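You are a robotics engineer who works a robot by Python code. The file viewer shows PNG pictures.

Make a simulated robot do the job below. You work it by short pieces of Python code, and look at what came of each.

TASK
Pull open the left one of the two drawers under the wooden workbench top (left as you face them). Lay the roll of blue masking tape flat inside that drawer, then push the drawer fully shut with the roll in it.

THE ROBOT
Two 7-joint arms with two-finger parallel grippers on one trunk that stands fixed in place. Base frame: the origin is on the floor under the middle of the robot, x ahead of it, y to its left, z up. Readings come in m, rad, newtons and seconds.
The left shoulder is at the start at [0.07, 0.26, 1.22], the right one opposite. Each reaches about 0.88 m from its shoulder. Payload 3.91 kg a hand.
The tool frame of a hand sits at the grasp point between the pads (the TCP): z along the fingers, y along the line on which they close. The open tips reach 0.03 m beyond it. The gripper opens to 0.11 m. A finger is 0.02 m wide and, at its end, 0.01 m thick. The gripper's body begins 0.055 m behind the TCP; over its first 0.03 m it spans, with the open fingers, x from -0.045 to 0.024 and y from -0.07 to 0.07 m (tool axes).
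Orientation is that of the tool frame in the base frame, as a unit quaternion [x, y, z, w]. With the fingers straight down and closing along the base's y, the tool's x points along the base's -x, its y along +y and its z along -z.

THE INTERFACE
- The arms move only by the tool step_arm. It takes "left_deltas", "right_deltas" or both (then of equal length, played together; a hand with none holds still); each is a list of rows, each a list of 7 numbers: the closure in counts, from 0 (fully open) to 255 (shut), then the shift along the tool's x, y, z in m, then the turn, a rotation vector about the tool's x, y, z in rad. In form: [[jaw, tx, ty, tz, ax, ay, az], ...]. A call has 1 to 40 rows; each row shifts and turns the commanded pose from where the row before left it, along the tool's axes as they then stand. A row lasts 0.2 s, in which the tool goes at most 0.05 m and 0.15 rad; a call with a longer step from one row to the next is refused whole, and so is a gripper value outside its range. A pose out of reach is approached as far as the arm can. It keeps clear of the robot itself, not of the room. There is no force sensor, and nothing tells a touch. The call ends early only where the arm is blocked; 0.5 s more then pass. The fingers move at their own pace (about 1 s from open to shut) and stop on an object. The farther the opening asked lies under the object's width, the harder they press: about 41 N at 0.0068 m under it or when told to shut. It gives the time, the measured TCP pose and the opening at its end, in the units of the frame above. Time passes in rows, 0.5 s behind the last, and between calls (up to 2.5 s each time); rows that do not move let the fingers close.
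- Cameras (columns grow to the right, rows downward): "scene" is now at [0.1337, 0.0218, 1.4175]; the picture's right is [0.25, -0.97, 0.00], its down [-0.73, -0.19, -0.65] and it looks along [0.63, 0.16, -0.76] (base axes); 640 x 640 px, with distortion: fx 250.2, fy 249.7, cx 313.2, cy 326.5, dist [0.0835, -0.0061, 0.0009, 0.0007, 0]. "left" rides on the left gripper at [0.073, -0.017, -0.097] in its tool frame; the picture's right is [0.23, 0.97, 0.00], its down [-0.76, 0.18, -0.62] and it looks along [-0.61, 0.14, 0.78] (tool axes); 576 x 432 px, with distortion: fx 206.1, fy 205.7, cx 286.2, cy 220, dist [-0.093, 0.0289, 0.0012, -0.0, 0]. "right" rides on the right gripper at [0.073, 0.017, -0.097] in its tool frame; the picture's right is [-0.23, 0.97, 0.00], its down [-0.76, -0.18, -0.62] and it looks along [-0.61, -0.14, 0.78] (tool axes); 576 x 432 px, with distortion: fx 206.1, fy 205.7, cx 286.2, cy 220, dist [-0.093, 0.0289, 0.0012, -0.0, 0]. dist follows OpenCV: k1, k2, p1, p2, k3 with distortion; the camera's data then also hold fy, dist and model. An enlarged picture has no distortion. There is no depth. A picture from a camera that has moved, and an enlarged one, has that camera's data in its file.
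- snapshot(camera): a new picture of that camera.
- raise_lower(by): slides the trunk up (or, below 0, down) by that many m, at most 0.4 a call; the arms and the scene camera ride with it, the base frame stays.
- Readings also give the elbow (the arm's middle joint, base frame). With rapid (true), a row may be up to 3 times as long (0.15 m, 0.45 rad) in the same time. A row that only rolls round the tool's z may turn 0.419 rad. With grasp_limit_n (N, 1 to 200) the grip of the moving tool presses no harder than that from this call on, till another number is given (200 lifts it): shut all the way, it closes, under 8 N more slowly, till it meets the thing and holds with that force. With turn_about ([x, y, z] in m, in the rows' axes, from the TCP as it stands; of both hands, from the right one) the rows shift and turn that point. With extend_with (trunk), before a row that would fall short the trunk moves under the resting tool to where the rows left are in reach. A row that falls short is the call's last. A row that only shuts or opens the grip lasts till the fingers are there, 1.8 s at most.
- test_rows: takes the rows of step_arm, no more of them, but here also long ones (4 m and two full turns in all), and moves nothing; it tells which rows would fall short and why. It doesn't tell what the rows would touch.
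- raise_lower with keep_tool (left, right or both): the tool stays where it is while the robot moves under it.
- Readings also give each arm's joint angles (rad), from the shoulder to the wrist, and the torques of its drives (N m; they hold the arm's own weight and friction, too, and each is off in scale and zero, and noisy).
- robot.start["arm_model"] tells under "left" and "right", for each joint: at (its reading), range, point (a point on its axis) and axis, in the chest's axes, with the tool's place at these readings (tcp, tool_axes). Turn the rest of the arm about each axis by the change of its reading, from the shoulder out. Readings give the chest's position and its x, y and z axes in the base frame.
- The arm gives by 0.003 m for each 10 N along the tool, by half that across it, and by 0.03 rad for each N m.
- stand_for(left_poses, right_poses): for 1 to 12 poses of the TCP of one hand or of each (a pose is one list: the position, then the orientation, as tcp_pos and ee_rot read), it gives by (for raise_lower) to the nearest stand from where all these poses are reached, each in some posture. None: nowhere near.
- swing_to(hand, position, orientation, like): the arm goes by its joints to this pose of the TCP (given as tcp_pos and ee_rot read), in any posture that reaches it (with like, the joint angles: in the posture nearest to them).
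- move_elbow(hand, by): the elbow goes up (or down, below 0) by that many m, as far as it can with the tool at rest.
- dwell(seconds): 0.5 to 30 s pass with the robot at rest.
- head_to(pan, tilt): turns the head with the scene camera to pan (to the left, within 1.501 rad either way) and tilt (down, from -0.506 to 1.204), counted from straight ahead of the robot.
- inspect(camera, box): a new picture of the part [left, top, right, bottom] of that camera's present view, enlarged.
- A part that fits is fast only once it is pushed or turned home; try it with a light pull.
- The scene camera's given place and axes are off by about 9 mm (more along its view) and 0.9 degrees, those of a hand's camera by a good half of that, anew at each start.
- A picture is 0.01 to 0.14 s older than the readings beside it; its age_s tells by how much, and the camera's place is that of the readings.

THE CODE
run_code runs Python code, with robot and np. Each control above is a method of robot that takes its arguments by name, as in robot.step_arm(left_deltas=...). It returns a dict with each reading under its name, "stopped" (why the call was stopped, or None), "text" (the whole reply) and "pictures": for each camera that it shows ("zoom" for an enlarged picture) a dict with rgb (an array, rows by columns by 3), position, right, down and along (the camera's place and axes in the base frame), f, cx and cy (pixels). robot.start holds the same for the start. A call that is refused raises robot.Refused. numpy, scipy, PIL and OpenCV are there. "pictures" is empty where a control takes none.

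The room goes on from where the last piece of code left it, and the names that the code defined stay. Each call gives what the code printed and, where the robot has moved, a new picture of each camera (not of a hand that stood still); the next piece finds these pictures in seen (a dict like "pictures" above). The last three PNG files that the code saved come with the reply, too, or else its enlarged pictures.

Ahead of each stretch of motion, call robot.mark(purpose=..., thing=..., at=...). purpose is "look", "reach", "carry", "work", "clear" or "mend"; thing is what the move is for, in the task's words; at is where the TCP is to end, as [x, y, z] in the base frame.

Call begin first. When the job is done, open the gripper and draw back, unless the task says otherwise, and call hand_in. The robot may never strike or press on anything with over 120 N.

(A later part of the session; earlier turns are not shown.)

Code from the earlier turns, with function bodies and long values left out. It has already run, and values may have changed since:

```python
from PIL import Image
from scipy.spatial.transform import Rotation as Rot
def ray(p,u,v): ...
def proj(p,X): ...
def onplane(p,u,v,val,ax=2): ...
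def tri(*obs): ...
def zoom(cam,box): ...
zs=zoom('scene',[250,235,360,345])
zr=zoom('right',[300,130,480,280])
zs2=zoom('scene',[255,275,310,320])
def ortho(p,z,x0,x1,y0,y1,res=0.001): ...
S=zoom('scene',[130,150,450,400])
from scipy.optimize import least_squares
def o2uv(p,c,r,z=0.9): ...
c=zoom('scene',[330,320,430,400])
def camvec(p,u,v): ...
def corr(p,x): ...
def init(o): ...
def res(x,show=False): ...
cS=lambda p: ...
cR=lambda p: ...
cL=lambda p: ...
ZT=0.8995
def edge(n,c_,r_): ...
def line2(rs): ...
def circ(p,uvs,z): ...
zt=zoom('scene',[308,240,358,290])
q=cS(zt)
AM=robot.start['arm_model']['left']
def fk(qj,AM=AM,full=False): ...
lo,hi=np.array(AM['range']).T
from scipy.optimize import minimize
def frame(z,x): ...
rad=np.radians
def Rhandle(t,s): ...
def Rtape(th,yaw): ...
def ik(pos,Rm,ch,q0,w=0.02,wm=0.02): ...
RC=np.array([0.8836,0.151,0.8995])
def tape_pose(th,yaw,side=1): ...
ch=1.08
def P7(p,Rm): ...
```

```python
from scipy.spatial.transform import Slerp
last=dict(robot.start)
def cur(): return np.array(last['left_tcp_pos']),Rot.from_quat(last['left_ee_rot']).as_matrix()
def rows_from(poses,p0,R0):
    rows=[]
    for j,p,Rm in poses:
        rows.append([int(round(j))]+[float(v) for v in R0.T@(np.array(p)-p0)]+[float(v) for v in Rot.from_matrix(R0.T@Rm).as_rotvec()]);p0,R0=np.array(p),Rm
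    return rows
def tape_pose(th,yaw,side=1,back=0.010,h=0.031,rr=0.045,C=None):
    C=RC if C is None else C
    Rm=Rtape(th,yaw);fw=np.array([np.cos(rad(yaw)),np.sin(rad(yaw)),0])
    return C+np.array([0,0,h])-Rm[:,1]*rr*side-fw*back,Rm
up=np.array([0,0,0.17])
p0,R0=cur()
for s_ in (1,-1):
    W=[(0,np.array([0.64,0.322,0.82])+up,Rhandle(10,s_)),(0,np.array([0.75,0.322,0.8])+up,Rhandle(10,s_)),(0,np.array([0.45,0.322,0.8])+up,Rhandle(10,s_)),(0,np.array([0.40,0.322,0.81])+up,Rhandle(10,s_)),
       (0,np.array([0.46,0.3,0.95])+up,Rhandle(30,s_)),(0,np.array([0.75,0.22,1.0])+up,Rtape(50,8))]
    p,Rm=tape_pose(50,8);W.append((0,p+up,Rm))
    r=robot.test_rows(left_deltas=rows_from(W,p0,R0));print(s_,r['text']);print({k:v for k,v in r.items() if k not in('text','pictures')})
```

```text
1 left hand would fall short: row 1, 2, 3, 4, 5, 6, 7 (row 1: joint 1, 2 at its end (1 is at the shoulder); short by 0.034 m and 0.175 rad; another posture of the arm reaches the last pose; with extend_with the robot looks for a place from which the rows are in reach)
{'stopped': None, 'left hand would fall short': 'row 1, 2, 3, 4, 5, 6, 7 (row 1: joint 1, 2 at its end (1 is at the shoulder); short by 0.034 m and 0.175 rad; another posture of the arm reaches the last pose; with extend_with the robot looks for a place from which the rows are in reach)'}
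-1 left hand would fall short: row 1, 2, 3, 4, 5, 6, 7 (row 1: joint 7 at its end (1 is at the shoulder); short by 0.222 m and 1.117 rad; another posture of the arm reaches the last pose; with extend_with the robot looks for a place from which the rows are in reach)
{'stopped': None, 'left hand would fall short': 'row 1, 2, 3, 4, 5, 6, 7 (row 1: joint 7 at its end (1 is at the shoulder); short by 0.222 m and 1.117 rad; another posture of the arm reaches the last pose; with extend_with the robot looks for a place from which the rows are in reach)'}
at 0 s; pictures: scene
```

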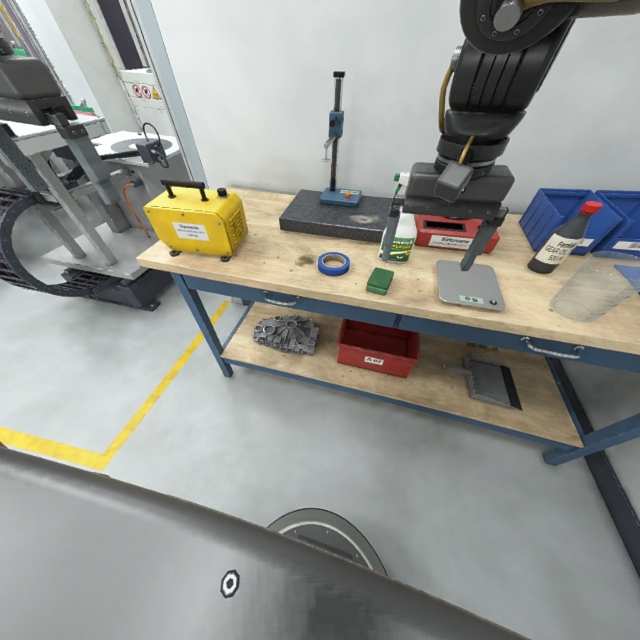

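```python
def ik3(pos,Rm,ch,q3,q0):
    def fr(qj):
        p,R_=fk(qj);p=p+[0,0,ch]
        return np.concatenate([(p-pos)*30,Rot.from_matrix(R_@Rm.T).as_rotvec()*10,[qj[2]-q3],0.001*(qj-q0)])
    s=least_squares(fr,np.clip(q0,lo+1e-3,hi-1e-3),bounds=(lo,hi))
    p,R_,ps=fk(s.x,full=True)
    return s.x,round(np.linalg.norm(p+[0,0,ch]-pos),4),ps[3]+[0,0,ch]
ch=1.11
for n,p,Rm in [('pre',np.array([0.62,0.322,0.83]),Rhandle(10,1)),('handle',np.array([0.75,0.322,0.80]),Rhandle(10,1)),('pulled',np.array([0.45,0.322,0.80]),Rhandle(10,1)),('back',np.array([0.39,0.322,0.81]),Rhandle(10,1))]:
    qj=np.array([0.5,0.6,-0.4,1.5,0,-0.5,-1.])
    for q3 in (-0.4,-0.8,-1.2,-1.6,-2.0):
        qj,er,el=ik3(p,Rm,ch,q3,qj);print(n,qj,er,el)
for n,p,Rm in [('tapeL',*tape_pose(50,8)),('tapeR',*tape_pose(50,-24,-1)),('place0',np.array([0.67,0.3,0.79]),Rtape(50,0)),('place-45',np.array([0.67,0.3,0.79]),Rtape(50,-45)),('place-75',np.array([0.67,0.3,0.79]),Rtape(50,-75))]:
    qj=np.array([1.8,0.2,-2.4,0.8,-0.5,0.5,0.])
    for q3 in (-2.4,-2.0,-1.6):
        qj,er,el=ik3(p,Rm,ch,q3,qj);print(n,qj,er,el)
```

```text
pre [ 0.1887  0.5541 -0.4     1.9382  0.2461 -0.6655 -1.0778] 0.0 [0.1595 0.4488 0.7931]
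pre [ 0.3631  0.7686 -0.8     1.9302  0.5023 -0.7009 -0.9092] 0.0 [0.1922 0.507  0.849 ]
pre [ 0.5987  0.8821 -1.2     1.9203  0.6963 -0.745  -0.7798] 0.0 [0.2272 0.5338 0.8993]
pre [ 0.8598  0.9201 -1.6     1.9094  0.859  -0.7942 -0.6699] 0.0 [0.2617 0.5423 0.9437]
pre [ 1.121   0.894  -2.      1.8965  1.0162 -0.8528 -0.5626] 0.0 [0.2975 0.5373 0.9859]
handle [ 0.4851  0.3854 -0.4     1.3932  0.105  -0.4275 -1.0737] 0.0 [0.2608 0.391  0.8092]
handle [ 0.6153  0.5625 -0.8     1.3858  0.2733 -0.4673 -0.778 ] 0.0 [0.2791 0.4429 0.8514]
handle [ 0.7991  0.6678 -1.2     1.3756  0.4028 -0.5293 -0.5189] 0.0 [0.3035 0.4716 0.8984]
handle [ 1.0095  0.7064 -1.6     1.3651  0.5004 -0.6056 -0.2774] 0.0 [0.3301 0.482  0.9454]
handle [ 1.2239  0.6827 -2.      1.3561  0.571  -0.6966 -0.0281] 0.0 [0.3583 0.4768 0.9921]
pulled [-0.3087  0.62   -0.4     2.2998  0.5591 -0.5314 -1.3098] 0.0 [0.0013 0.47   0.8012]
pulled [-0.1217  0.8263 -0.8     2.2991  0.9278 -0.5334 -1.3059] 0.0 [0.0581 0.5232 0.8367]
pulled [ 0.1268  0.929  -1.2     2.2984  1.2072 -0.5355 -1.3034] 0.0 [0.1125 0.5458 0.8638]
pulled [ 0.3994  0.9569 -1.6     2.2977  1.4477 -0.5378 -1.3017] 0.0 [0.1636 0.5515 0.8855]
pulled [ 0.4586  0.9698 -1.679   2.2894  1.4661 -0.5382 -1.2679] 0.0023 [0.1728 0.5547 0.8939]
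back [-0.4953  0.6372 -0.4     2.4358  0.6504 -0.4616 -1.4048] 0.0 [-0.0531  0.4754  0.8225]
back [-0.3058  0.838  -0.8     2.4455  1.0321 -0.4339 -1.4508] 0.0 [0.0092 0.5264 0.8464]
back [-0.055   0.9382 -1.2     2.456   1.3179 -0.4034 -1.4791] 0.0 [0.0674 0.5481 0.8628]
back [ 0.1181  0.9681 -1.4525  2.4594  1.4661 -0.3828 -1.48  ] 0.0006 [0.1017 0.5543 0.8723]
back [ 0.1425  0.9835 -1.4843  2.4515  1.4661 -0.3798 -1.4527] 0.0024 [0.1059 0.5579 0.8774]
tapeL [ 1.7334  0.0013 -2.4     0.6253 -0.6304  0.0175 -0.4961] 0.0 [0.4471 0.2394 1.1488]
tapeL [ 1.6559  0.0521 -2.      0.5499 -0.7483 -0.1737 -0.8361] 0.0 [0.449  0.2514 1.1295]
tapeL [ 1.573   0.0931 -1.6     0.5242 -0.7797 -0.4081 -1.1588] 0.0 [0.4496 0.2642 1.11  ]
tapeR [ 1.7507  0.0713 -2.4     0.7466 -0.2611  0.2126 -0.818 ] 0.0 [0.4468 0.266  1.1554]
tapeR [ 1.6604  0.1191 -2.      0.6825 -0.5032  0.1221 -1.1764] 0.0 [0.4486 0.2768 1.1312]
tapeR [ 1.565   0.1269 -1.6     0.5987 -0.6777 -0.0269 -1.5198] 0.0 [0.4492 0.277  1.107 ]
place0 [ 1.724   0.6218 -2.4     1.7187 -0.3006 -0.7071 -0.7093] 0.0 [0.3894 0.4633 1.1364]
place0 [ 1.5086  0.7556 -2.      1.7116 -0.4404 -0.7544 -0.9342] 0.0 [0.3633 0.4989 1.0789]
place0 [ 1.2612  0.8092 -1.6     1.7044 -0.5475 -0.8089 -1.1336] 0.0 [0.3397 0.5124 1.0229]
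place-45 [ 1.6655  0.7735 -2.4     1.4692  0.0662  0.1375 -1.5058] 0.0 [0.3562 0.5093 1.1144]
place-45 [ 1.4828  0.8639 -2.      1.4653 -0.2071  0.1281 -1.6877] 0.0 [0.3349 0.5294 1.0738]
place-45 [ 1.2722  0.893  -1.6     1.4491 -0.4451  0.0888 -1.8478] 0.0 [0.3195 0.5353 1.0324]
place-75 [ 1.5865  0.6622 -2.4     1.0774  0.1147  0.8028 -1.7696] 0.0 [0.3815 0.4761 1.0922]
place-75 [ 1.4737  0.7141 -2.      1.0532 -0.3771  0.7846 -2.1224] 0.0 [0.3717 0.4865 1.0678]
place-75 [ 1.3391  0.698  -1.6     0.9465 -0.8141  0.6987 -2.4537] 0.0 [0.3713 0.4794 1.0381]
at 0 s; pictures: none, as the robot has not moved
```

```python
qs=np.array(robot.start['left_joint angles'])
pre=np.array([0.60,0.322,0.83]);Rh=Rhandle(10,1)
qpre,er,el=ik3(pre,Rh,1.11,-1.2,np.array([0.6,0.88,-1.2,1.9,0.7,-0.7,-0.8]));print(qpre,er)
for t in np.linspace(0,1,11):
    p,R_,ps=fk(qs+(qpre-qs)*t,full=True);p=p+[0,0,1.11]
    a0=np.array([0.4288,0.4658,1.18]);dl=(pre-a0)/np.linalg.norm(pre-a0);dv=p-a0;dv-=dl*(dv@dl)
    print(round(t,1),p,R_[:,2],ps[3]+[0,0,1.11],round(np.linalg.norm(dv),3))
```

```text
[ 0.5549  0.8989 -1.2     1.9814  0.7639 -0.7509 -0.8434] 0.0
0.0 [0.4286 0.4651 1.1818] [-0.0001 -0.0001 -1.    ] [0.1736 0.4597 1.4159] 0.001
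0.1 [0.4405 0.5313 1.1397] [ 0.161  -0.0346 -0.9863] [0.1439 0.5135 1.3829] 0.076
0.2 [0.4555 0.5766 1.0884] [ 0.3303 -0.0821 -0.9403] [0.1187 0.5593 1.3385] 0.137
0.3 [0.4751 0.5991 1.0336] [ 0.4983 -0.134  -0.8566] [0.1003 0.5957 1.2848] 0.179
0.4 [0.4991 0.5996 0.9815] [ 0.6531 -0.1785 -0.7359] [0.0904 0.6214 1.2245] 0.199
0.5 [0.5254 0.5809 0.9368] [ 0.7831 -0.2027 -0.5879] [0.0901 0.6357 1.1607] 0.199
0.6 [0.5513 0.547  0.9015] [ 0.8805 -0.1972 -0.4312] [0.0996 0.6383 1.0966] 0.182
0.7 [0.5737 0.5019 0.8756] [ 0.9433 -0.1603 -0.2908] [0.1184 0.6291 1.0355] 0.151
0.8 [0.5904 0.4486 0.8569] [ 0.9763 -0.1012 -0.1915] [0.1452 0.6087 0.9802] 0.109
0.9 [0.5996 0.3885 0.8424] [ 0.9878 -0.0394 -0.1509] [0.1784 0.578  0.9333] 0.059
1.0 [0.6   0.322 0.83 ] [ 0.9848  0.     -0.1736] [0.2154 0.5381 0.8966] 0.0
at 0 s; pictures: none, as the robot has not moved
```

```python
def show(r):
    global last
    last=r
    for k in ('stopped','time','left_tcp_pos','left_ee_rot','left_grip_width','left_joint angles','left_joint torques','left_elbow','chest position'):
        print(k,r.get(k))
robot.mark(purpose='reach',thing='handle of the left drawer',at=[0.75,0.322,0.80])
r=robot.raise_lower(by=-0.11);show(r)
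r=robot.swing_to(hand='left',position=[float(v) for v in pre],orientation=[float(v) for v in Rot.from_matrix(Rh).as_quat()],like=[float(v) for v in qpre]);show(r)
```

```text
stopped None
time 2.0
left_tcp_pos [0.429, 0.4657, 1.1817]
left_ee_rot [0.0, 1.0, 0.0, -0.001]
left_grip_width 0.11
left_joint angles [-0.237, 2.562, 0.316, 1.625, -1.396, 0.942, 2.007]
left_joint torques [13.13, 9.62, 3.42, -7.87, 0.14, 0.2, 0.0]
left_elbow [0.1745, 0.4617, 1.4154]
chest position [-0.0011, 0.0002, 1.1089]
stopped None
time 5.7
left_tcp_pos [0.6011, 0.3226, 0.8295]
left_ee_rot [0.542, 0.54, 0.456, 0.455]
left_grip_width 0.11
left_joint angles [0.51, 0.887, -1.131, 1.984, 0.733, -0.742, -0.864]
left_joint torques [14.72, 7.64, 5.54, 4.24, 1.02, 1.07, -0.1]
left_elbow [0.2074, 0.5321, 0.8866]
chest position [-0.0007, 0.0002, 1.1087]
at 6 s; pictures: scene, right, left
```

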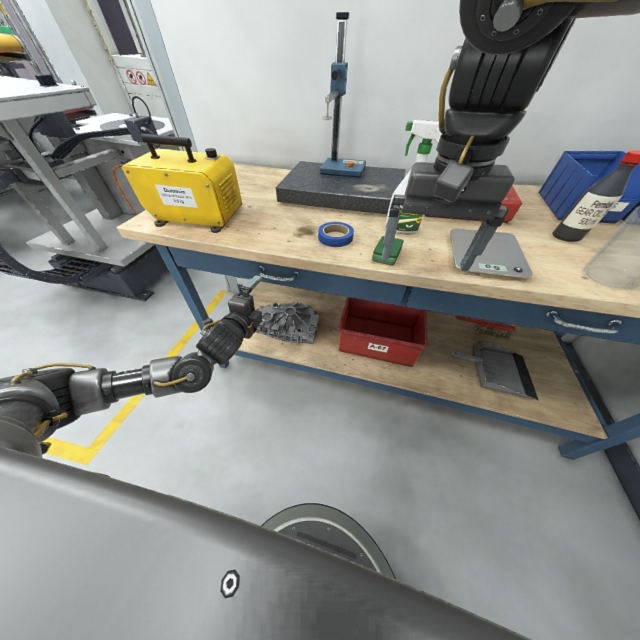

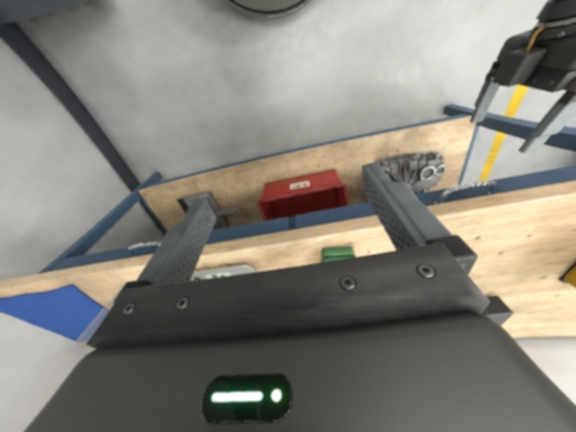

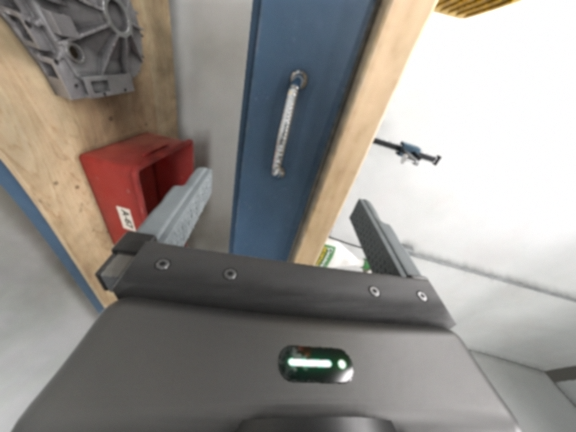

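```python
h1=zoom('left',[230,55,350,190]);h2=zoom('scene',[250,255,310,300]);h3=zoom('right',[430,165,510,215])
```

```text
at 6 s; pictures: 060_zoom.png, 061_zoom.png, 062_zoom.png
```

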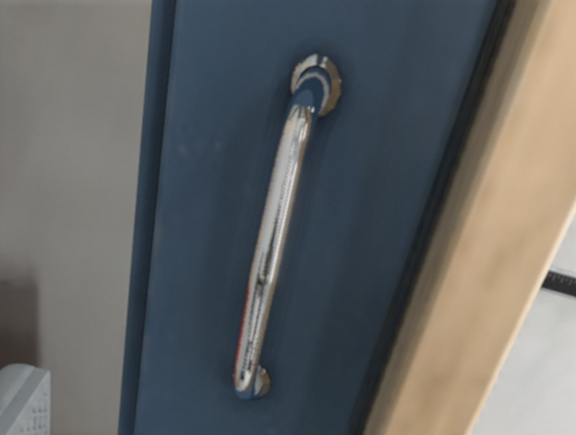

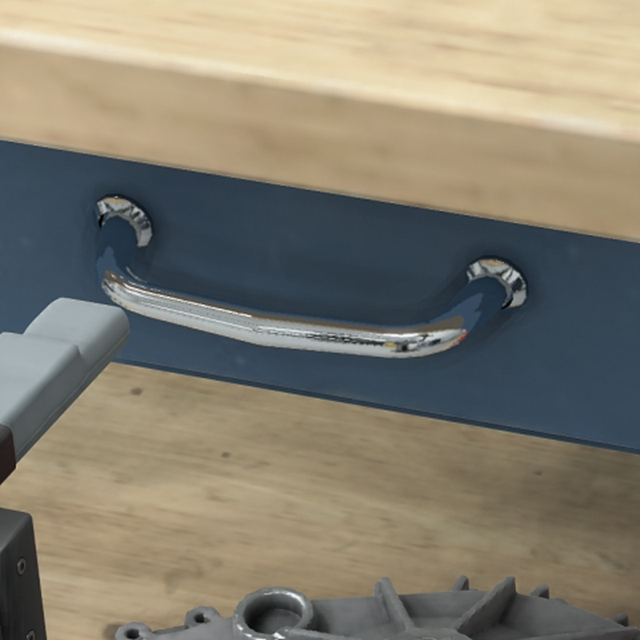

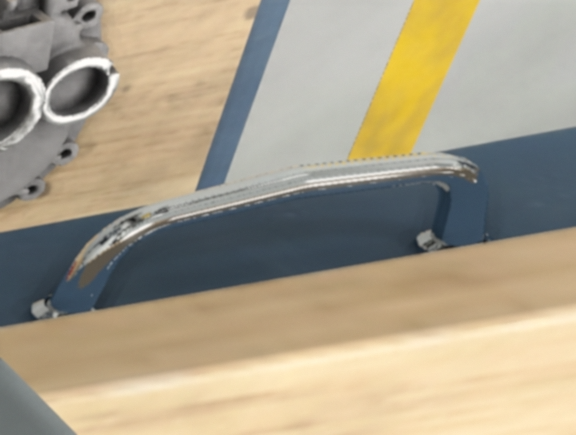

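```python
print('L root',tri((cL(h1),317,86),(cS(h2),124,222),(cS(zs2),130,264)))
print('R root',tri((cL(h1),256,381),(cS(h2),497,284),(cS(zs2),501,331)))
print('mid',tri((cL(h1),264,283),(cS(h2),256,331),(cR(h3),302,181)))
print('board low',line2([ray(cL(h1),445,213),ray(cS(h2),320,193),ray(cR(h3),300,276)]))
print('board top',line2([ray(cL(h1),530,290),ray(cS(h2),320,88),ray(cR(h3),300,345)]))
for uv in [(160,213),(141,213),(430,213)]: print(onplane(cL(h1),*uv,0.793,0))
# fingertips seen by the left camera vs model
p,Rm=cur()
pl=seen['left']
for sg in (1,-1):
    print(proj(pl,[p+Rm@[dx,sg*0.055,0.03] for dx in (-0.008,0.008)]),proj(cL(pl),[p+Rm@[dx,sg*0.055,0.03] for dx in (-0.008,0.008)]))
h4=zoom('left',[150,150,400,280])
```

```text
L root (array([0.7975, 0.3873, 0.7965]), [0.0013, 0.001, 0.0004])
R root (array([0.7961, 0.2597, 0.7982]), [0.0008, 0.0004, 0.0005])
mid (array([0.7527, 0.3232, 0.7985]), [0.003, 0.0016, 0.0021])
board low [0.7494 0.8552]
board top [0.7434 0.8935]
[0.793  0.3258 0.7395]
[0.793  0.3235 0.7309]
[0.793  0.3552 0.8541]
[[353.8712 213.5693]
 [362.893  196.6942]] [[355.4733 214.6136]
 [364.3945 197.8929]]
[[209.9026 185.2581]
 [210.1843 164.6331]] [[212.8864 187.5379]
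 [213.3317 167.1308]]
at 6 s; pictures: 063_zoom.png
```

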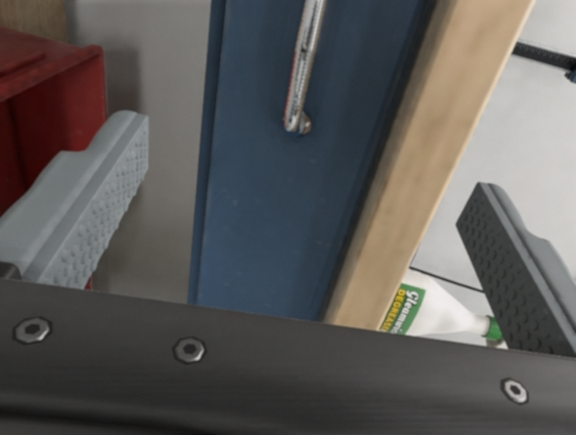

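```python
from scipy.interpolate import PchipInterpolator, CubicSpline
from scipy.spatial.transform import RotationSpline
def jaw(w): return 255*(1-w/0.11)
def path(p0,R0,wps,vmax=0.04,wmax=0.12,ramp=3,rampout=None,n=None):
    """smooth path through waypoints [(p,R)], returns list of (s, p, R), s = waypoint parameter"""
    Ps=np.array([p0]+[w[0] for w in wps]);Rs=Rot.from_matrix(np.array([R0]+[w[1] for w in wps]))
    seg=[max(np.linalg.norm(Ps[i+1]-Ps[i])/vmax,(Rs[i].inv()*Rs[i+1]).magnitude()/wmax,1e-3) for i in range(len(wps))]
    T=np.concatenate([[0],np.cumsum(seg)])
    fp=PchipInterpolator(T,Ps)
    rv=(Rs[0].inv()*Rs).as_rotvec();fr=PchipInterpolator(T,rv)
    tt=np.linspace(0,T[-1],600);PP=fp(tt);RR=Rs[0]*Rot.from_rotvec(fr(tt))
    ds=np.maximum(np.linalg.norm(np.diff(PP,axis=0),axis=1)/vmax,(RR[:-1].inv()*RR[1:]).magnitude()/wmax)+1e-9
    Ss=np.concatenate([[0],np.cumsum(ds)]);Lg=Ss[-1]
    ro=ramp if rampout is None else rampout
    N=1
    while True:
        k=np.arange(N);v=np.minimum(1,np.minimum((k+1)/(ramp+1),(N-k)/(ro+1)))
        if v.sum()>=Lg: break
        N+=1
    sk=np.cumsum(v)/v.sum()*Lg;tk=np.interp(sk,Ss,tt)
    return [(np.interp(t,T,np.arange(len(T))),fp(t),(Rs[0]*Rot.from_rotvec(fr(t))).as_matrix()) for t in tk]
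p0,R0=cur()
G=np.array([0.755,0.323,0.798])
pa=path(p0,R0,[(np.array([0.70,0.323,0.8077]),Rh),(G,Rh)],vmax=0.028,ramp=3)
W=[(jaw(0.036),p,Rm) for s,p,Rm in pa]
print(np.array([w[1] for w in W]))
pull=[(255,p,Rm) for s,p,Rm in path(G,Rh,[(G-[0.30,0,0],Rh)],vmax=0.025,ramp=3,rampout=5)]
print(robot.test_rows(left_deltas=rows_from(W+pull+[(0,G-[0.35,0,-0.008],Rh)],p0,R0))['text'])
r=robot.step_arm(left_deltas=rows_from(W,p0,R0)+[[255,0,0,0,0,0,0]]);show(r)
cmd=(G.copy(),Rh.copy())
```

```text
[[0.6075 0.3226 0.8279]
 [0.6202 0.3227 0.8249]
 [0.6393 0.3228 0.8204]
 [0.6649 0.3229 0.8148]
 [0.6906 0.323  0.8096]
 [0.7163 0.323  0.8046]
 [0.7356 0.323  0.8012]
 [0.7485 0.323  0.7991]
 [0.755  0.323  0.798 ]]
every row is in reach
stopped None
time 8.6
left_tcp_pos [0.7538, 0.3227, 0.7978]
left_ee_rot [0.542, 0.543, 0.453, 0.454]
left_grip_width 0.0111
left_joint angles [0.752, 0.637, -1.091, 1.356, 0.361, -0.501, -0.578]
left_joint torques [23.87, 5.14, 5.35, 3.62, 1.31, 0.75, -0.06]
left_elbow [0.3017, 0.4643, 0.886]
chest position [-0.0007, 0.0002, 1.1092]
at 9 s; pictures: scene, left
```

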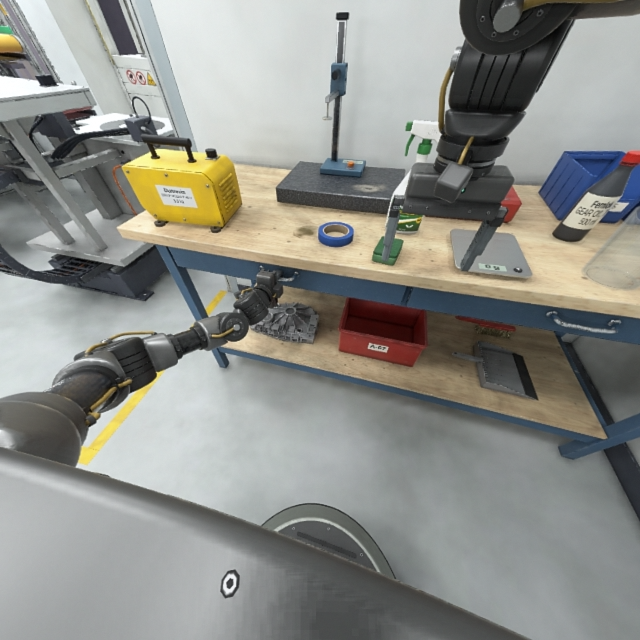

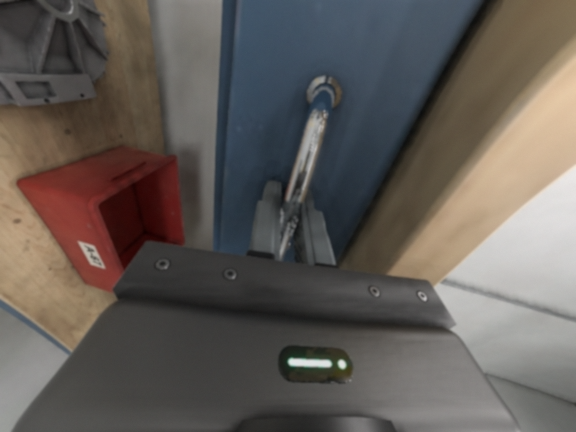

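```python
ref_left=seen['left'];ref_scene=seen['scene']
ref_gap=zoom('scene',[375,270,435,320])
ref_l=zoom('left',[250,60,370,250])
print(tri((cL(h1),317,86),(cL(ref_left),324,92)))
robot.mark(purpose='work',thing='pull the left drawer open',at=[0.455,0.323,0.798])
r=robot.step_arm(left_deltas=rows_from(pull,*cmd));show(r)
cmd=(pull[-1][1],pull[-1][2])
```

```text
(array([0.799 , 0.3877, 0.7958]), [0.0015, 0.0015])
stopped None
time 12.3
left_tcp_pos [0.4547, 0.3226, 0.7982]
left_ee_rot [0.542, 0.543, 0.454, 0.452]
left_grip_width 0.0111
left_joint angles [0.145, 0.929, -1.204, 2.288, 1.201, -0.548, -1.292]
left_joint torques [7.06, 9.1, 3.11, 7.71, 0.48, 1.68, -0.08]
left_elbow [0.1188, 0.5465, 0.8637]
chest position [0.0015, 0.0007, 1.1089]
at 12 s; pictures: scene, left, 067_zoom.png, 068_zoom.png
```

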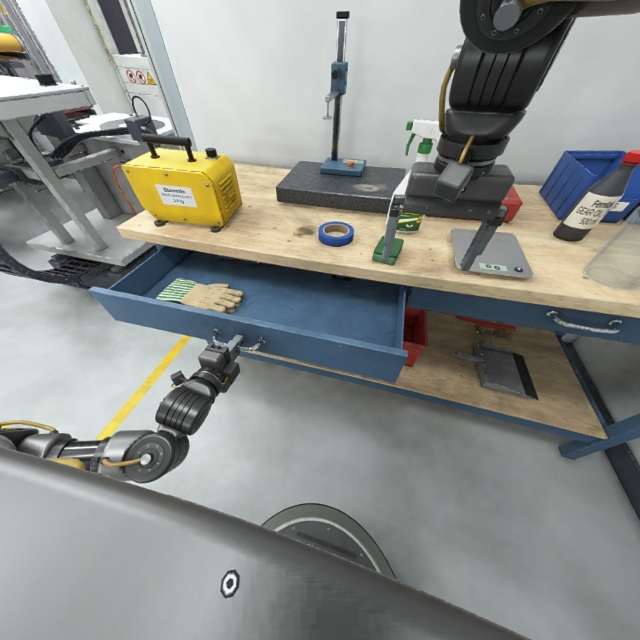

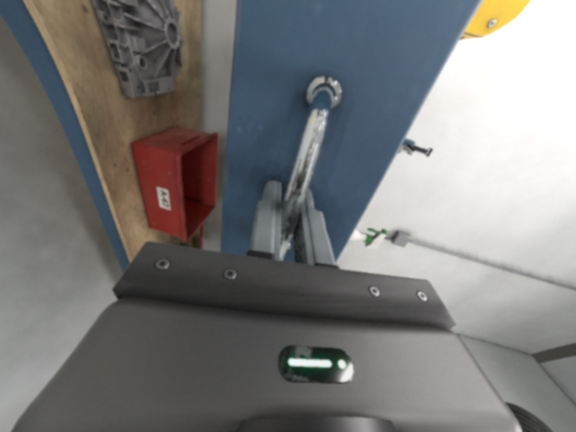

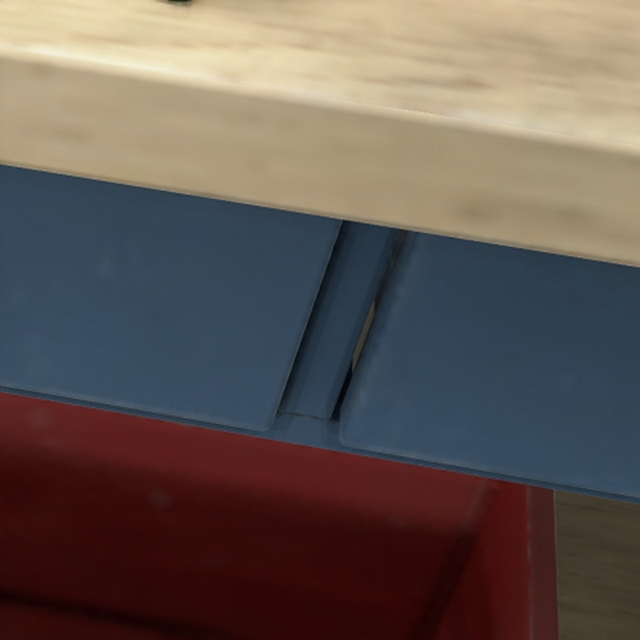

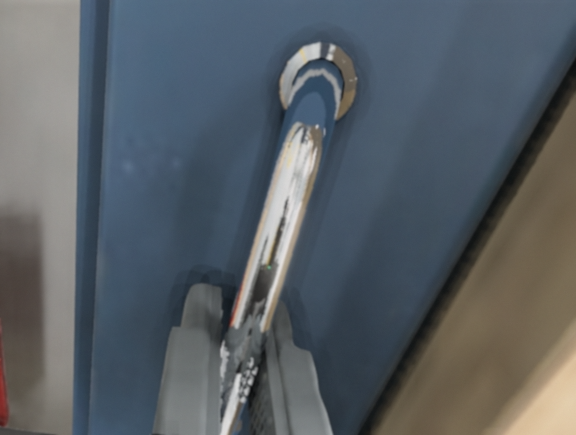

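```python
d1=zoom('scene',[80,220,270,370]);d2=zoom('scene',[250,240,430,400]);d3=zoom('right',[230,90,530,260])
```

```text
at 12 s; pictures: 071_zoom.png, 072_zoom.png, 073_zoom.png
```

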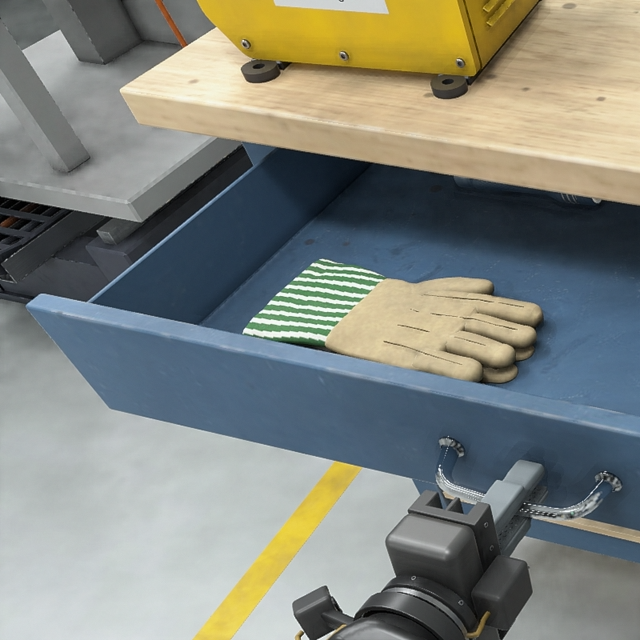

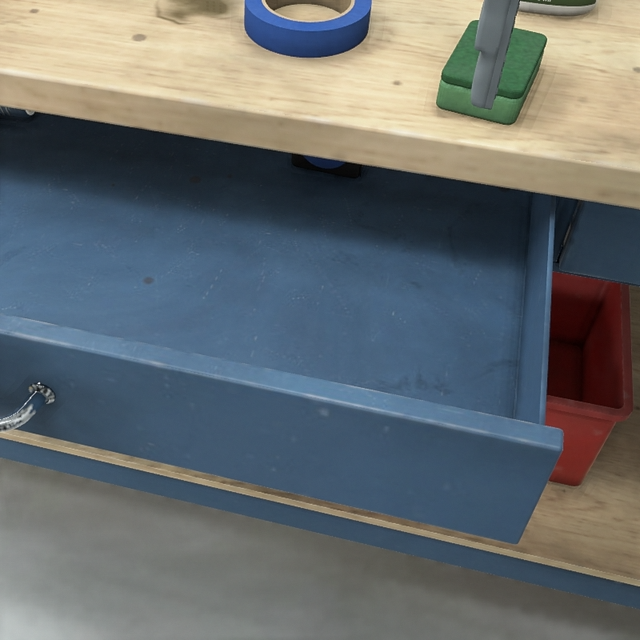

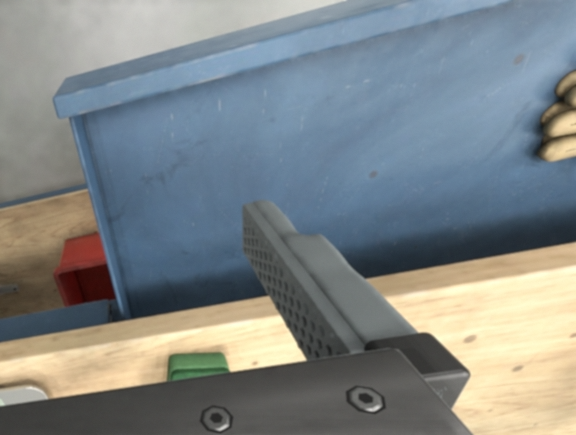

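```python
print('spot',tri((cS(d2),148,280),(cR(d3),373,175)))
print('scuff',tri((cS(d2),420,380),(cR(d3),158,180)))
print('front top outer right',tri((cS(d2),561,449),(cR(d3),54,97)))
print('front top inner right',tri((cS(d2),563,430),(cR(d3),58,118)))
print('front top by x',onplane(cS(d2),561,449,0.498,0),onplane(cS(d2),518,543,0.498,0),onplane(cS(d1),28,306,0.498,0))
for zf in (0.75,0.755):
    print('glove tips',onplane(cS(d1),541,315,zf+0.015),onplane(cS(d1),515,378,zf+0.01),onplane(cR(d3),540,155,zf+0.01))
    print('things at back',onplane(cS(d2),325,175,zf),onplane(cS(d1),520,200,zf))
    print('right wall foot',onplane(cS(d2),517,380,zf),onplane(cS(d2),527,230,zf))
Image.fromarray(ortho(cS(zoom('scene',[130,200,450,420])),0.753,0.45,1.05,-0.15,0.75)).save('od.png')
```

```text
spot (array([0.6813, 0.2444, 0.7442]), [0.0003, 0.0003])
scuff (array([ 0.6289, -0.0094,  0.7429]), [0.0025, 0.0025])
front top outer right (array([ 0.4979, -0.0908,  0.8565]), [0.0002, 0.0002])
front top inner right (array([ 0.5136, -0.0922,  0.8559]), [0.0001, 0.0001])
front top by x [ 0.498  -0.091   0.8564] [ 0.498  -0.0924  0.7424] [0.498  0.7332 0.857 ]
glove tips [0.6861 0.4133 0.765 ] [0.609  0.4019 0.76  ] [0.6917 0.4136 0.76  ]
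things at back [0.8676 0.1185 0.75  ] [0.8697 0.5298 0.75  ]
right wall foot [ 0.6443 -0.0825  0.75  ] [ 0.8354 -0.0821  0.75  ]
glove tips [0.6811 0.4097 0.77  ] [0.6047 0.3985 0.765 ] [0.689  0.4084 0.765 ]
things at back [0.8611 0.1177 0.755 ] [0.8632 0.5253 0.755 ]
right wall foot [ 0.6397 -0.0815  0.755 ] [ 0.8291 -0.0811  0.755 ]
at 12 s; pictures: od.png
```

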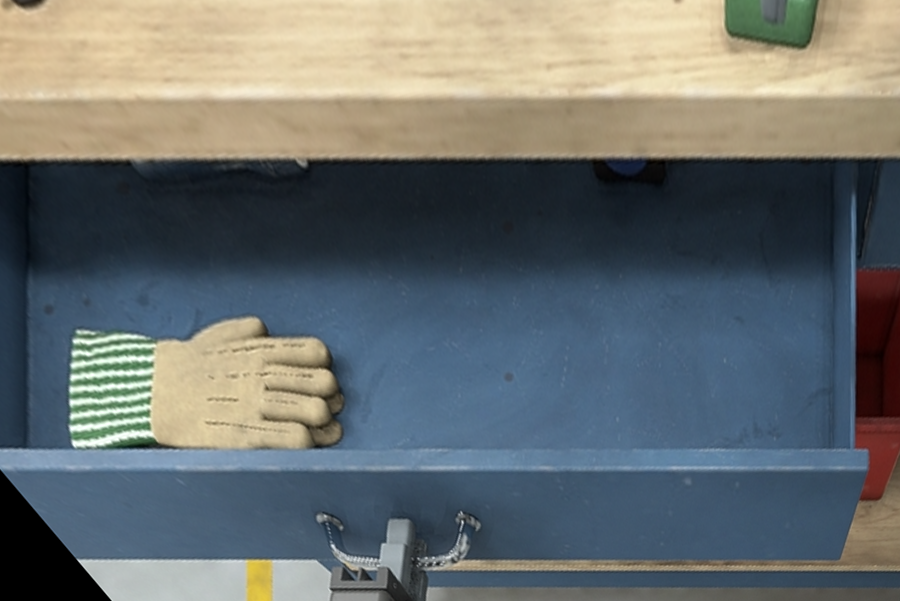

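```python
def boxpts(x0,x1,y0,y1,z0,z1,st=0.01):
    g=np.stack(np.meshgrid(*[np.linspace(a_,b_,max(2,int(np.ceil((b_-a_)/st))+1)) for a_,b_ in((x0,x1),(y0,y1),(z0,z1))]),-1).reshape(-1,3);return g
def handpts(w):
    f_=[boxpts(-0.01,0.01,w/2,w/2+0.01,0,0.03,0.005),boxpts(-0.012,0.012,w/2,w/2+0.018,-0.055,0,0.006)]
    f_+= [q*[1,-1,1] for q in f_]
    an=np.linspace(0,2*np.pi,24);cyl=np.array([[0.052*np.cos(a_),0.052*np.sin(a_),z] for a_ in an for z in np.arange(-0.24,-0.115,0.01)])
    return dict(fing=np.vstack(f_),body=np.vstack([boxpts(-0.045,0.024,-0.07,0.07,-0.085,-0.055),boxpts(-0.045,0.04,-0.07,0.07,-0.12,-0.085),cyl,boxpts(0.045,0.105,-0.045,0.01,-0.135,-0.08)]))
OB=dict(bench=([0.74,-1,0.855],[1.4,0.8,0.8995]),front=([0.498,-0.092,0.74],[0.516,0.733,0.857]),bar=([0.447,0.25,0.792],[0.498,0.40,0.804]),floor=([0.5,-0.09,0.73],[1.0,0.73,0.745]),glove=([0.56,0.40,0.745],[0.72,0.69,0.79]),rhand=([0.42,-0.13,1.065],[0.58,0.02,1.4]),yellow=([0.8,0.48,0.9],[1.05,0.78,1.12]))
def bd(P_,b_): return np.linalg.norm(np.maximum(0,np.maximum(np.array(b_[0])-P_,P_-np.array(b_[1]))),axis=1).min()
def clear(p,Rm,w,extra=None):
    H=handpts(w)
    if extra is not None: H['roll']=extra
    out={}
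    for k,v in H.items():
        Q=p+v@Rm.T;n_,b_=min(((bd(Q,b_),n_) for n_,b_ in OB.items()));out[k]=(b_,round(float(n_),3))
    return out
def Rg(th,yaw,roll): return Rtape(th,yaw)@Rot.from_euler('z',roll,degrees=True).as_matrix()
print(np.round(Rot.from_matrix(Rg(80,0,-90).T@Rh).magnitude(),3),np.round(Rot.from_matrix(Rg(80,0,90).T@Rh).magnitude(),3))
gp,gR=tape_pose(50,8)
preT=gp+np.array([-0.035,-0.005,0.06])
wps=[(np.array([0.412,0.328,0.806]),Rg(80,-4,-90)),(np.array([0.412,0.36,0.86]),Rg(78,-18,-82)),(np.array([0.455,0.385,0.94]),Rg(70,-28,-62)),(np.array([0.60,0.31,0.995]),Rg(57,-15,-30)),(preT,gR)]
pa=path(*cmd,wps,vmax=0.04,wmax=0.13,ramp=2,rampout=3)
qj=np.array(last['left_joint angles'])
for s,p,Rm in pa:
    qj,er,el=ik(p,Rm,1.109,qj,w=0.05,wm=0.005)
    print(round(s,2),p,round(np.linalg.norm(p-0.19*Rm[:,2]-[0.07,0.26,1.109]),3),np.round(qj,2),round(er,3),clear(p,Rm,0.05))
W=[(jaw(0.05),p,Rm) for s,p,Rm in pa]
print(len(W),robot.test_rows(left_deltas=rows_from(W+[(jaw(0.05),gp,gR)],*cmd))['text'])
```

```text
0.0 3.142
0.22 [0.4419 0.3236 0.7989] 0.34 [ 0.07  0.94 -1.16  2.31  1.17 -0.51 -1.3 ] 0.0 {'fing': ('bar', 0.014), 'body': ('bar', 0.059)}
0.75 [0.4161 0.3263 0.8033] 0.325 [-0.03  0.99 -1.12  2.37  1.16 -0.45 -1.3 ] 0.0 {'fing': ('bar', 0.019), 'body': ('bar', 0.084)}
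1.4 [0.412  0.3392 0.8233] 0.317 [-0.02  1.17 -1.12  2.4   1.02 -0.4  -1.15] 0.0 {'fing': ('bar', 0.008), 'body': ('bar', 0.088)}
1.77 [0.412  0.3531 0.8462] 0.312 [ 0.    1.34 -1.11  2.41  0.9  -0.35 -1.02] 0.0 {'fing': ('bar', 0.01), 'body': ('bar', 0.088)}
2.13 [0.413  0.3643 0.8704] 0.309 [ 0.04  1.49 -1.08  2.42  0.79 -0.3  -0.93] 0.0 {'fing': ('bar', 0.029), 'body': ('bar', 0.089)}
2.4 [0.4211 0.3735 0.8939] 0.311 [ 0.08  1.62 -1.03  2.41  0.64 -0.26 -0.84] 0.0 {'fing': ('bar', 0.048), 'body': ('bar', 0.092)}
2.66 [0.4346 0.3809 0.9165] 0.318 [ 0.13  1.7  -0.93  2.39  0.48 -0.22 -0.76] 0.0 {'fing': ('front', 0.042), 'body': ('bar', 0.098)}
2.95 [0.4521 0.3849 0.9372] 0.325 [ 0.17  1.74 -0.8   2.36  0.28 -0.22 -0.72] 0.0 {'fing': ('front', 0.046), 'body': ('front', 0.096)}
3.2 [0.4749 0.3798 0.9547] 0.328 [ 0.23  1.68 -0.61  2.35 -0.01 -0.29 -0.68] 0.0 {'fing': ('front', 0.054), 'body': ('front', 0.096)}
3.41 [0.5046 0.365  0.9705] 0.334 [ 0.52  1.47 -0.53  2.33 -0.52 -0.38 -0.61] 0.0 {'fing': ('front', 0.071), 'body': ('front', 0.091)}
3.61 [0.5369 0.3463 0.9832] 0.346 [ 0.84  1.26 -0.6   2.29 -0.91 -0.47 -0.54] 0.0 {'fing': ('front', 0.093), 'body': ('front', 0.089)}
3.81 [0.5701 0.3266 0.9919] 0.365 [ 1.07  1.1  -0.72  2.21 -1.13 -0.54 -0.51] 0.0 {'fing': ('front', 0.115), 'body': ('front', 0.097)}
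4.02 [0.6045 0.3076 0.995 ] 0.391 [ 1.22  0.98 -0.86  2.1  -1.23 -0.61 -0.52] 0.0 {'fing': ('bench', 0.129), 'body': ('front', 0.108)}
4.17 [0.6396 0.2894 0.995 ] 0.421 [ 1.34  0.87 -0.99  1.97 -1.25 -0.66 -0.56] 0.0 {'fing': ('bench', 0.103), 'body': ('front', 0.123)}
4.33 [0.6747 0.2712 0.9948] 0.454 [ 1.43  0.77 -1.1   1.82 -1.25 -0.69 -0.62] 0.0 {'fing': ('bench', 0.079), 'body': ('front', 0.145)}
4.48 [0.7098 0.253  0.9945] 0.49 [ 1.5   0.66 -1.2   1.66 -1.22 -0.71 -0.69] 0.0 {'fing': ('bench', 0.064), 'body': ('bench', 0.134)}
4.63 [0.7448 0.2348 0.9939] 0.527 [ 1.55  0.55 -1.28  1.47 -1.17 -0.71 -0.78] 0.0 {'fing': ('bench', 0.064), 'body': ('bench', 0.112)}
4.78 [0.7799 0.2165 0.9929] 0.565 [ 1.59  0.43 -1.34  1.26 -1.12 -0.69 -0.88] 0.0 {'fing': ('bench', 0.065), 'body': ('bench', 0.097)}
4.89 [0.8062 0.2029 0.9918] 0.595 [ 1.61  0.34 -1.38  1.08 -1.06 -0.67 -0.96] 0.0 {'fing': ('bench', 0.065), 'body': ('bench', 0.092)}
4.96 [0.8237 0.1937 0.991 ] 0.615 [ 1.62  0.26 -1.4   0.93 -1.02 -0.64 -1.03] 0.0 {'fing': ('bench', 0.064), 'body': ('bench', 0.092)}
5.0 [0.8324 0.1892 0.9905] 0.625 [ 1.62  0.22 -1.4   0.85 -1.   -0.63 -1.07] 0.0 {'fing': ('bench', 0.064), 'body': ('bench', 0.092)}
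21 every row is in reach
at 12 s; pictures: scene
```

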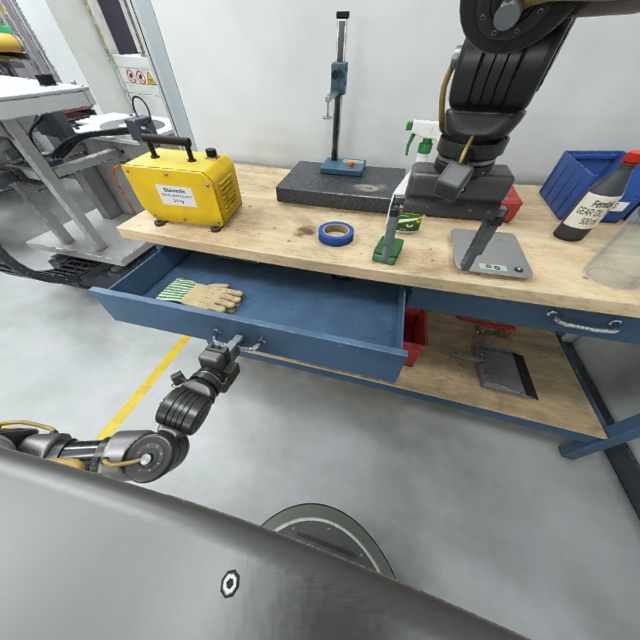

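```python
wps=[(np.array([0.404,0.328,0.806]),Rg(80,-5,-90)),(np.array([0.404,0.362,0.86]),Rg(78,-20,-82)),(np.array([0.452,0.387,0.94]),Rg(70,-28,-62)),(np.array([0.60,0.31,0.99]),Rg(57,-15,-30)),(preT,gR)]
pa=path(*cmd,wps,vmax=0.04,wmax=0.13,ramp=2,rampout=3)
print([min(v[0] for v in clear(p,Rm,0.05).values()).round(3) for s,p,Rm in pa])
W=[(jaw(0.05),p,Rm) for s,p,Rm in pa]
fut=[(0,gp,gR),(0,gp+[-0.03,0,0.05],gR),(0,np.array([0.66,0.22,0.96]),Rtape(50,-50)),(0,np.array([0.675,0.22,0.776]),Rtape(50,-55))]
t=robot.test_rows(left_deltas=rows_from(W+fut,*cmd))['text'];print(t)
if t.startswith('every'):
    robot.mark(purpose='clear',thing='handle of the left drawer',at=[0.404,0.328,0.806])
    r=robot.step_arm(left_deltas=[[int(round(jaw(0.05))),0,0,0,0,0,0]])
    robot.mark(purpose='reach',thing='roll of blue masking tape',at=[float(v) for v in gp])
    r=robot.step_arm(left_deltas=rows_from(W,*cmd));show(r);cmd=(W[-1][1],W[-1][2]);print(cmd)
```

```text
Traceback (most recent call last):
  File "code23", line 3, in <module>
    print([min(v[0] for v in clear(p,Rm,0.05).values()).round(3) for s,p,Rm in pa])
           ^^^^^^^^^^^^^^^^^^^^^^^^^^^^^^^^^^^^^^^^^^^^^^^^^^
AttributeError: 'str' object has no attribute 'round'. Did you mean: 'count'?
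at 12 s; pictures: none, as the robot has not moved
```

```python
cl=[min(v[1] for v in clear(p,Rm,0.05).values()) for s,p,Rm in pa];print(cl)
W=[(jaw(0.05),p,Rm) for s,p,Rm in pa]
fut=[(0,gp,gR),(0,gp+[-0.03,0,0.05],gR),(0,np.array([0.66,0.22,0.96]),Rtape(50,-50)),(0,np.array([0.675,0.22,0.776]),Rtape(50,-55))]
t=robot.test_rows(left_deltas=rows_from(W+fut,*cmd))['text'];print(t)
if t.startswith('every') and min(cl)>0.011:
    robot.mark(purpose='clear',thing='handle of the left drawer',at=[float(v) for v in cmd[0]])
    r=robot.step_arm(left_deltas=[[int(round(jaw(0.05))),0,0,0,0,0,0]])
    robot.mark(purpose='reach',thing='roll of blue masking tape',at=[float(v) for v in gp])
    r=robot.step_arm(left_deltas=rows_from(W,*cmd));show(r);cmd=(W[-1][1],W[-1][2]);print(cmd)
```

```text
[0.014, 0.017, 0.017, 0.017, 0.026, 0.046, 0.047, 0.048, 0.053, 0.067, 0.086, 0.092, 0.102, 0.101, 0.076, 0.061, 0.06, 0.062, 0.063, 0.064, 0.064]
every row is in reach
stopped None
time 18.2
left_tcp_pos [0.8324, 0.1897, 0.9908]
left_ee_rot [0.905, 0.064, 0.419, -0.026]
left_grip_width 0.05
left_joint angles [1.571, 0.225, -1.255, 0.848, -1.011, -0.717, -1.168]
left_joint torques [33.07, -1.13, 4.19, 1.18, 1.13, -0.14, 0.03]
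left_elbow [0.4466, 0.3131, 1.1187]
chest position [0.0007, 0.001, 1.11]
(array([0.8324, 0.1892, 0.9905]), array([[ 0.6365,  0.1392,  0.7586],
       [ 0.0895, -0.9903,  0.1066],
       [ 0.766 ,  0.    , -0.6428]]))
at 18 s; pictures: scene, left
```

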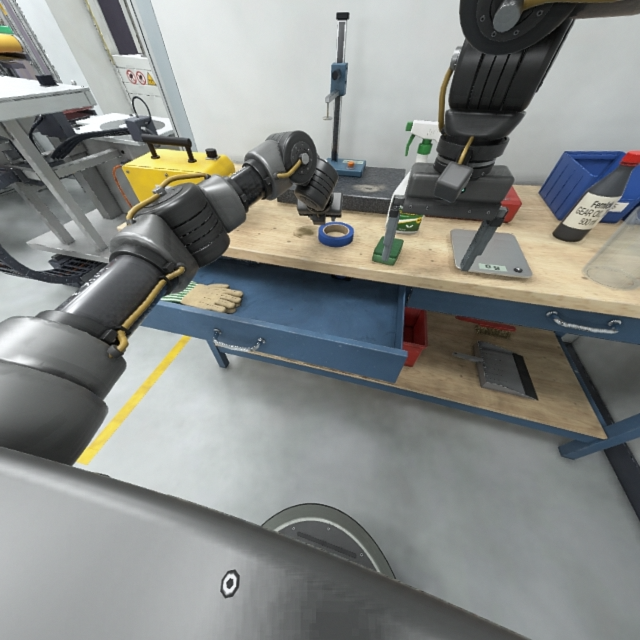

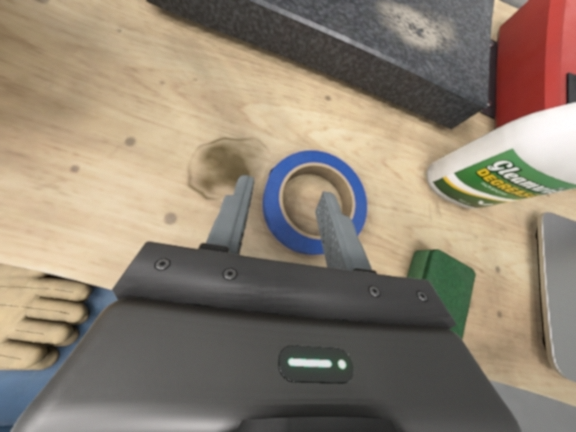

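```python
t1=zoom('left',[245,135,385,270]);t2=zoom('left',[50,110,270,260]);t3=zoom('scene',[290,190,370,260])
```

```text
at 18 s; pictures: 081_zoom.png, 082_zoom.png, 083_zoom.png
```

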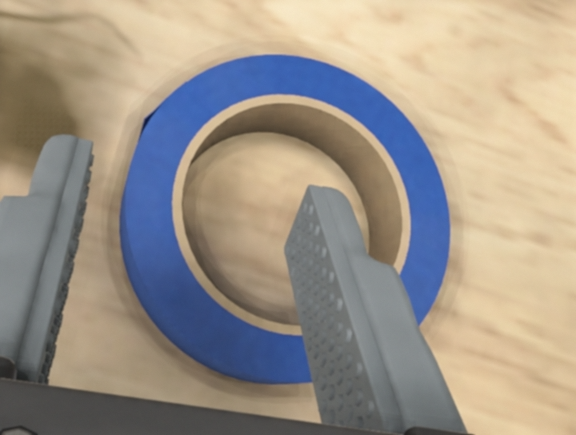

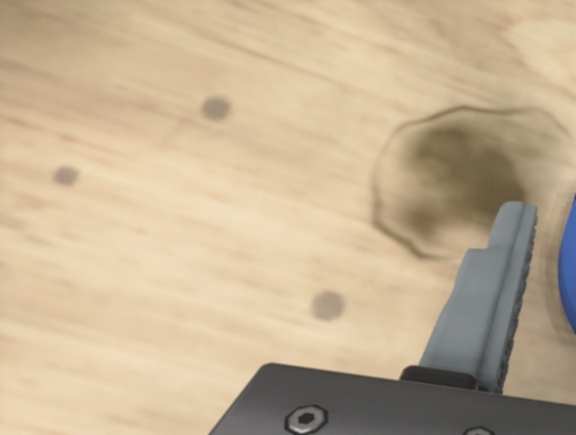

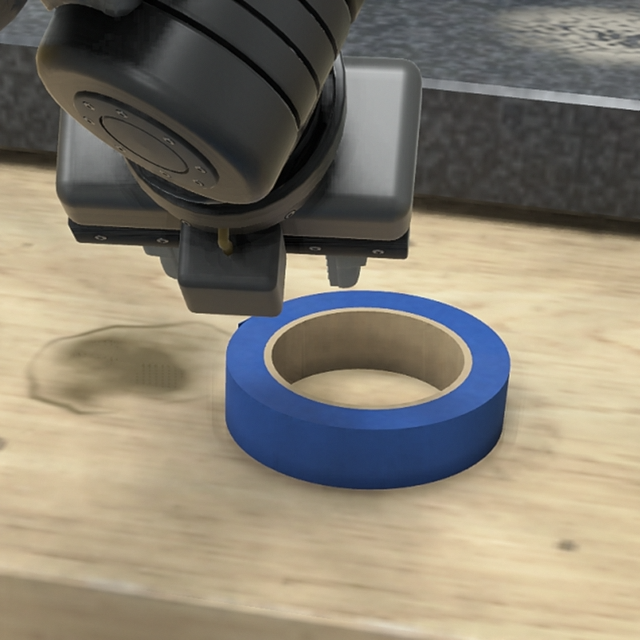

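```python
print(tri((cL(t2),328,306),(cS(zs),238,204),(cR(zr),441,228)),tri((cL(t2),216,108),(cS(zs),163,128),(cR(zr),507,271)))
print(onplane(cL(t2),328,306,ZT),onplane(cL(t2),216,108,ZT),onplane(cL(t2),66,176,ZT))
inn=[(183,205),(215,127),(280,104),(350,130),(402,225),(395,265),(290,324),(240,305),(200,262)]
out=[(275,55),(200,74),(360,78),(420,140),(450,225),(440,285)]
for h in (0.022,0.025,0.028):
    print(h,circ(cL(t1),inn,ZT+h),circ(cL(t1),out,ZT+h),circ(cS(t3),[(272,357),(367,311),(464,362),(370,405)],ZT+h))
print('inner bottom',circ(cL(t1),[(195,160),(225,138),(265,132),(310,144),(350,180),(369,235)],ZT))
print(tri((cL(t1),146,120),(cS(t3),239,324),(cS(zt),144,207)))
```

```text
(array([0.8182, 0.2881, 0.904 ]), [0.0025, 0.0007, 0.0022]) (array([0.8801, 0.3568, 0.907 ]), [0.0014, 0.0017, 0.0029])
[0.8176 0.2924 0.8995] [0.8817 0.3629 0.8995] [0.8363 0.3981 0.8995]
0.022 (array([0.8772, 0.1578, 0.0366]), np.float64(0.001196644705111223)) (array([0.8767, 0.1583, 0.0545]), np.float64(0.0006824862270693247)) (array([0.8893, 0.1529, 0.0383]), np.float64(0.00014907303184590742))
0.025 (array([0.876 , 0.1586, 0.0361]), np.float64(0.0011777483987358423)) (array([0.8756, 0.1591, 0.0537]), np.float64(0.0006717090365545159)) (array([0.8834, 0.152 , 0.038 ]), np.float64(0.00014792800516286175))
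0.028 (array([0.8748, 0.1594, 0.0355]), np.float64(0.0011588520922825654)) (array([0.8744, 0.1599, 0.0528]), np.float64(0.0006609318462823255)) (array([0.8776, 0.151 , 0.0377]), np.float64(0.0001467829784970731))
inner bottom (array([0.8761, 0.1588, 0.0369]), np.float64(0.0003261514475214958))
(array([0.8885, 0.2076, 0.9285]), [0.0047, 0.0019, 0.003])
at 18 s; pictures: none, as the robot has not moved
```

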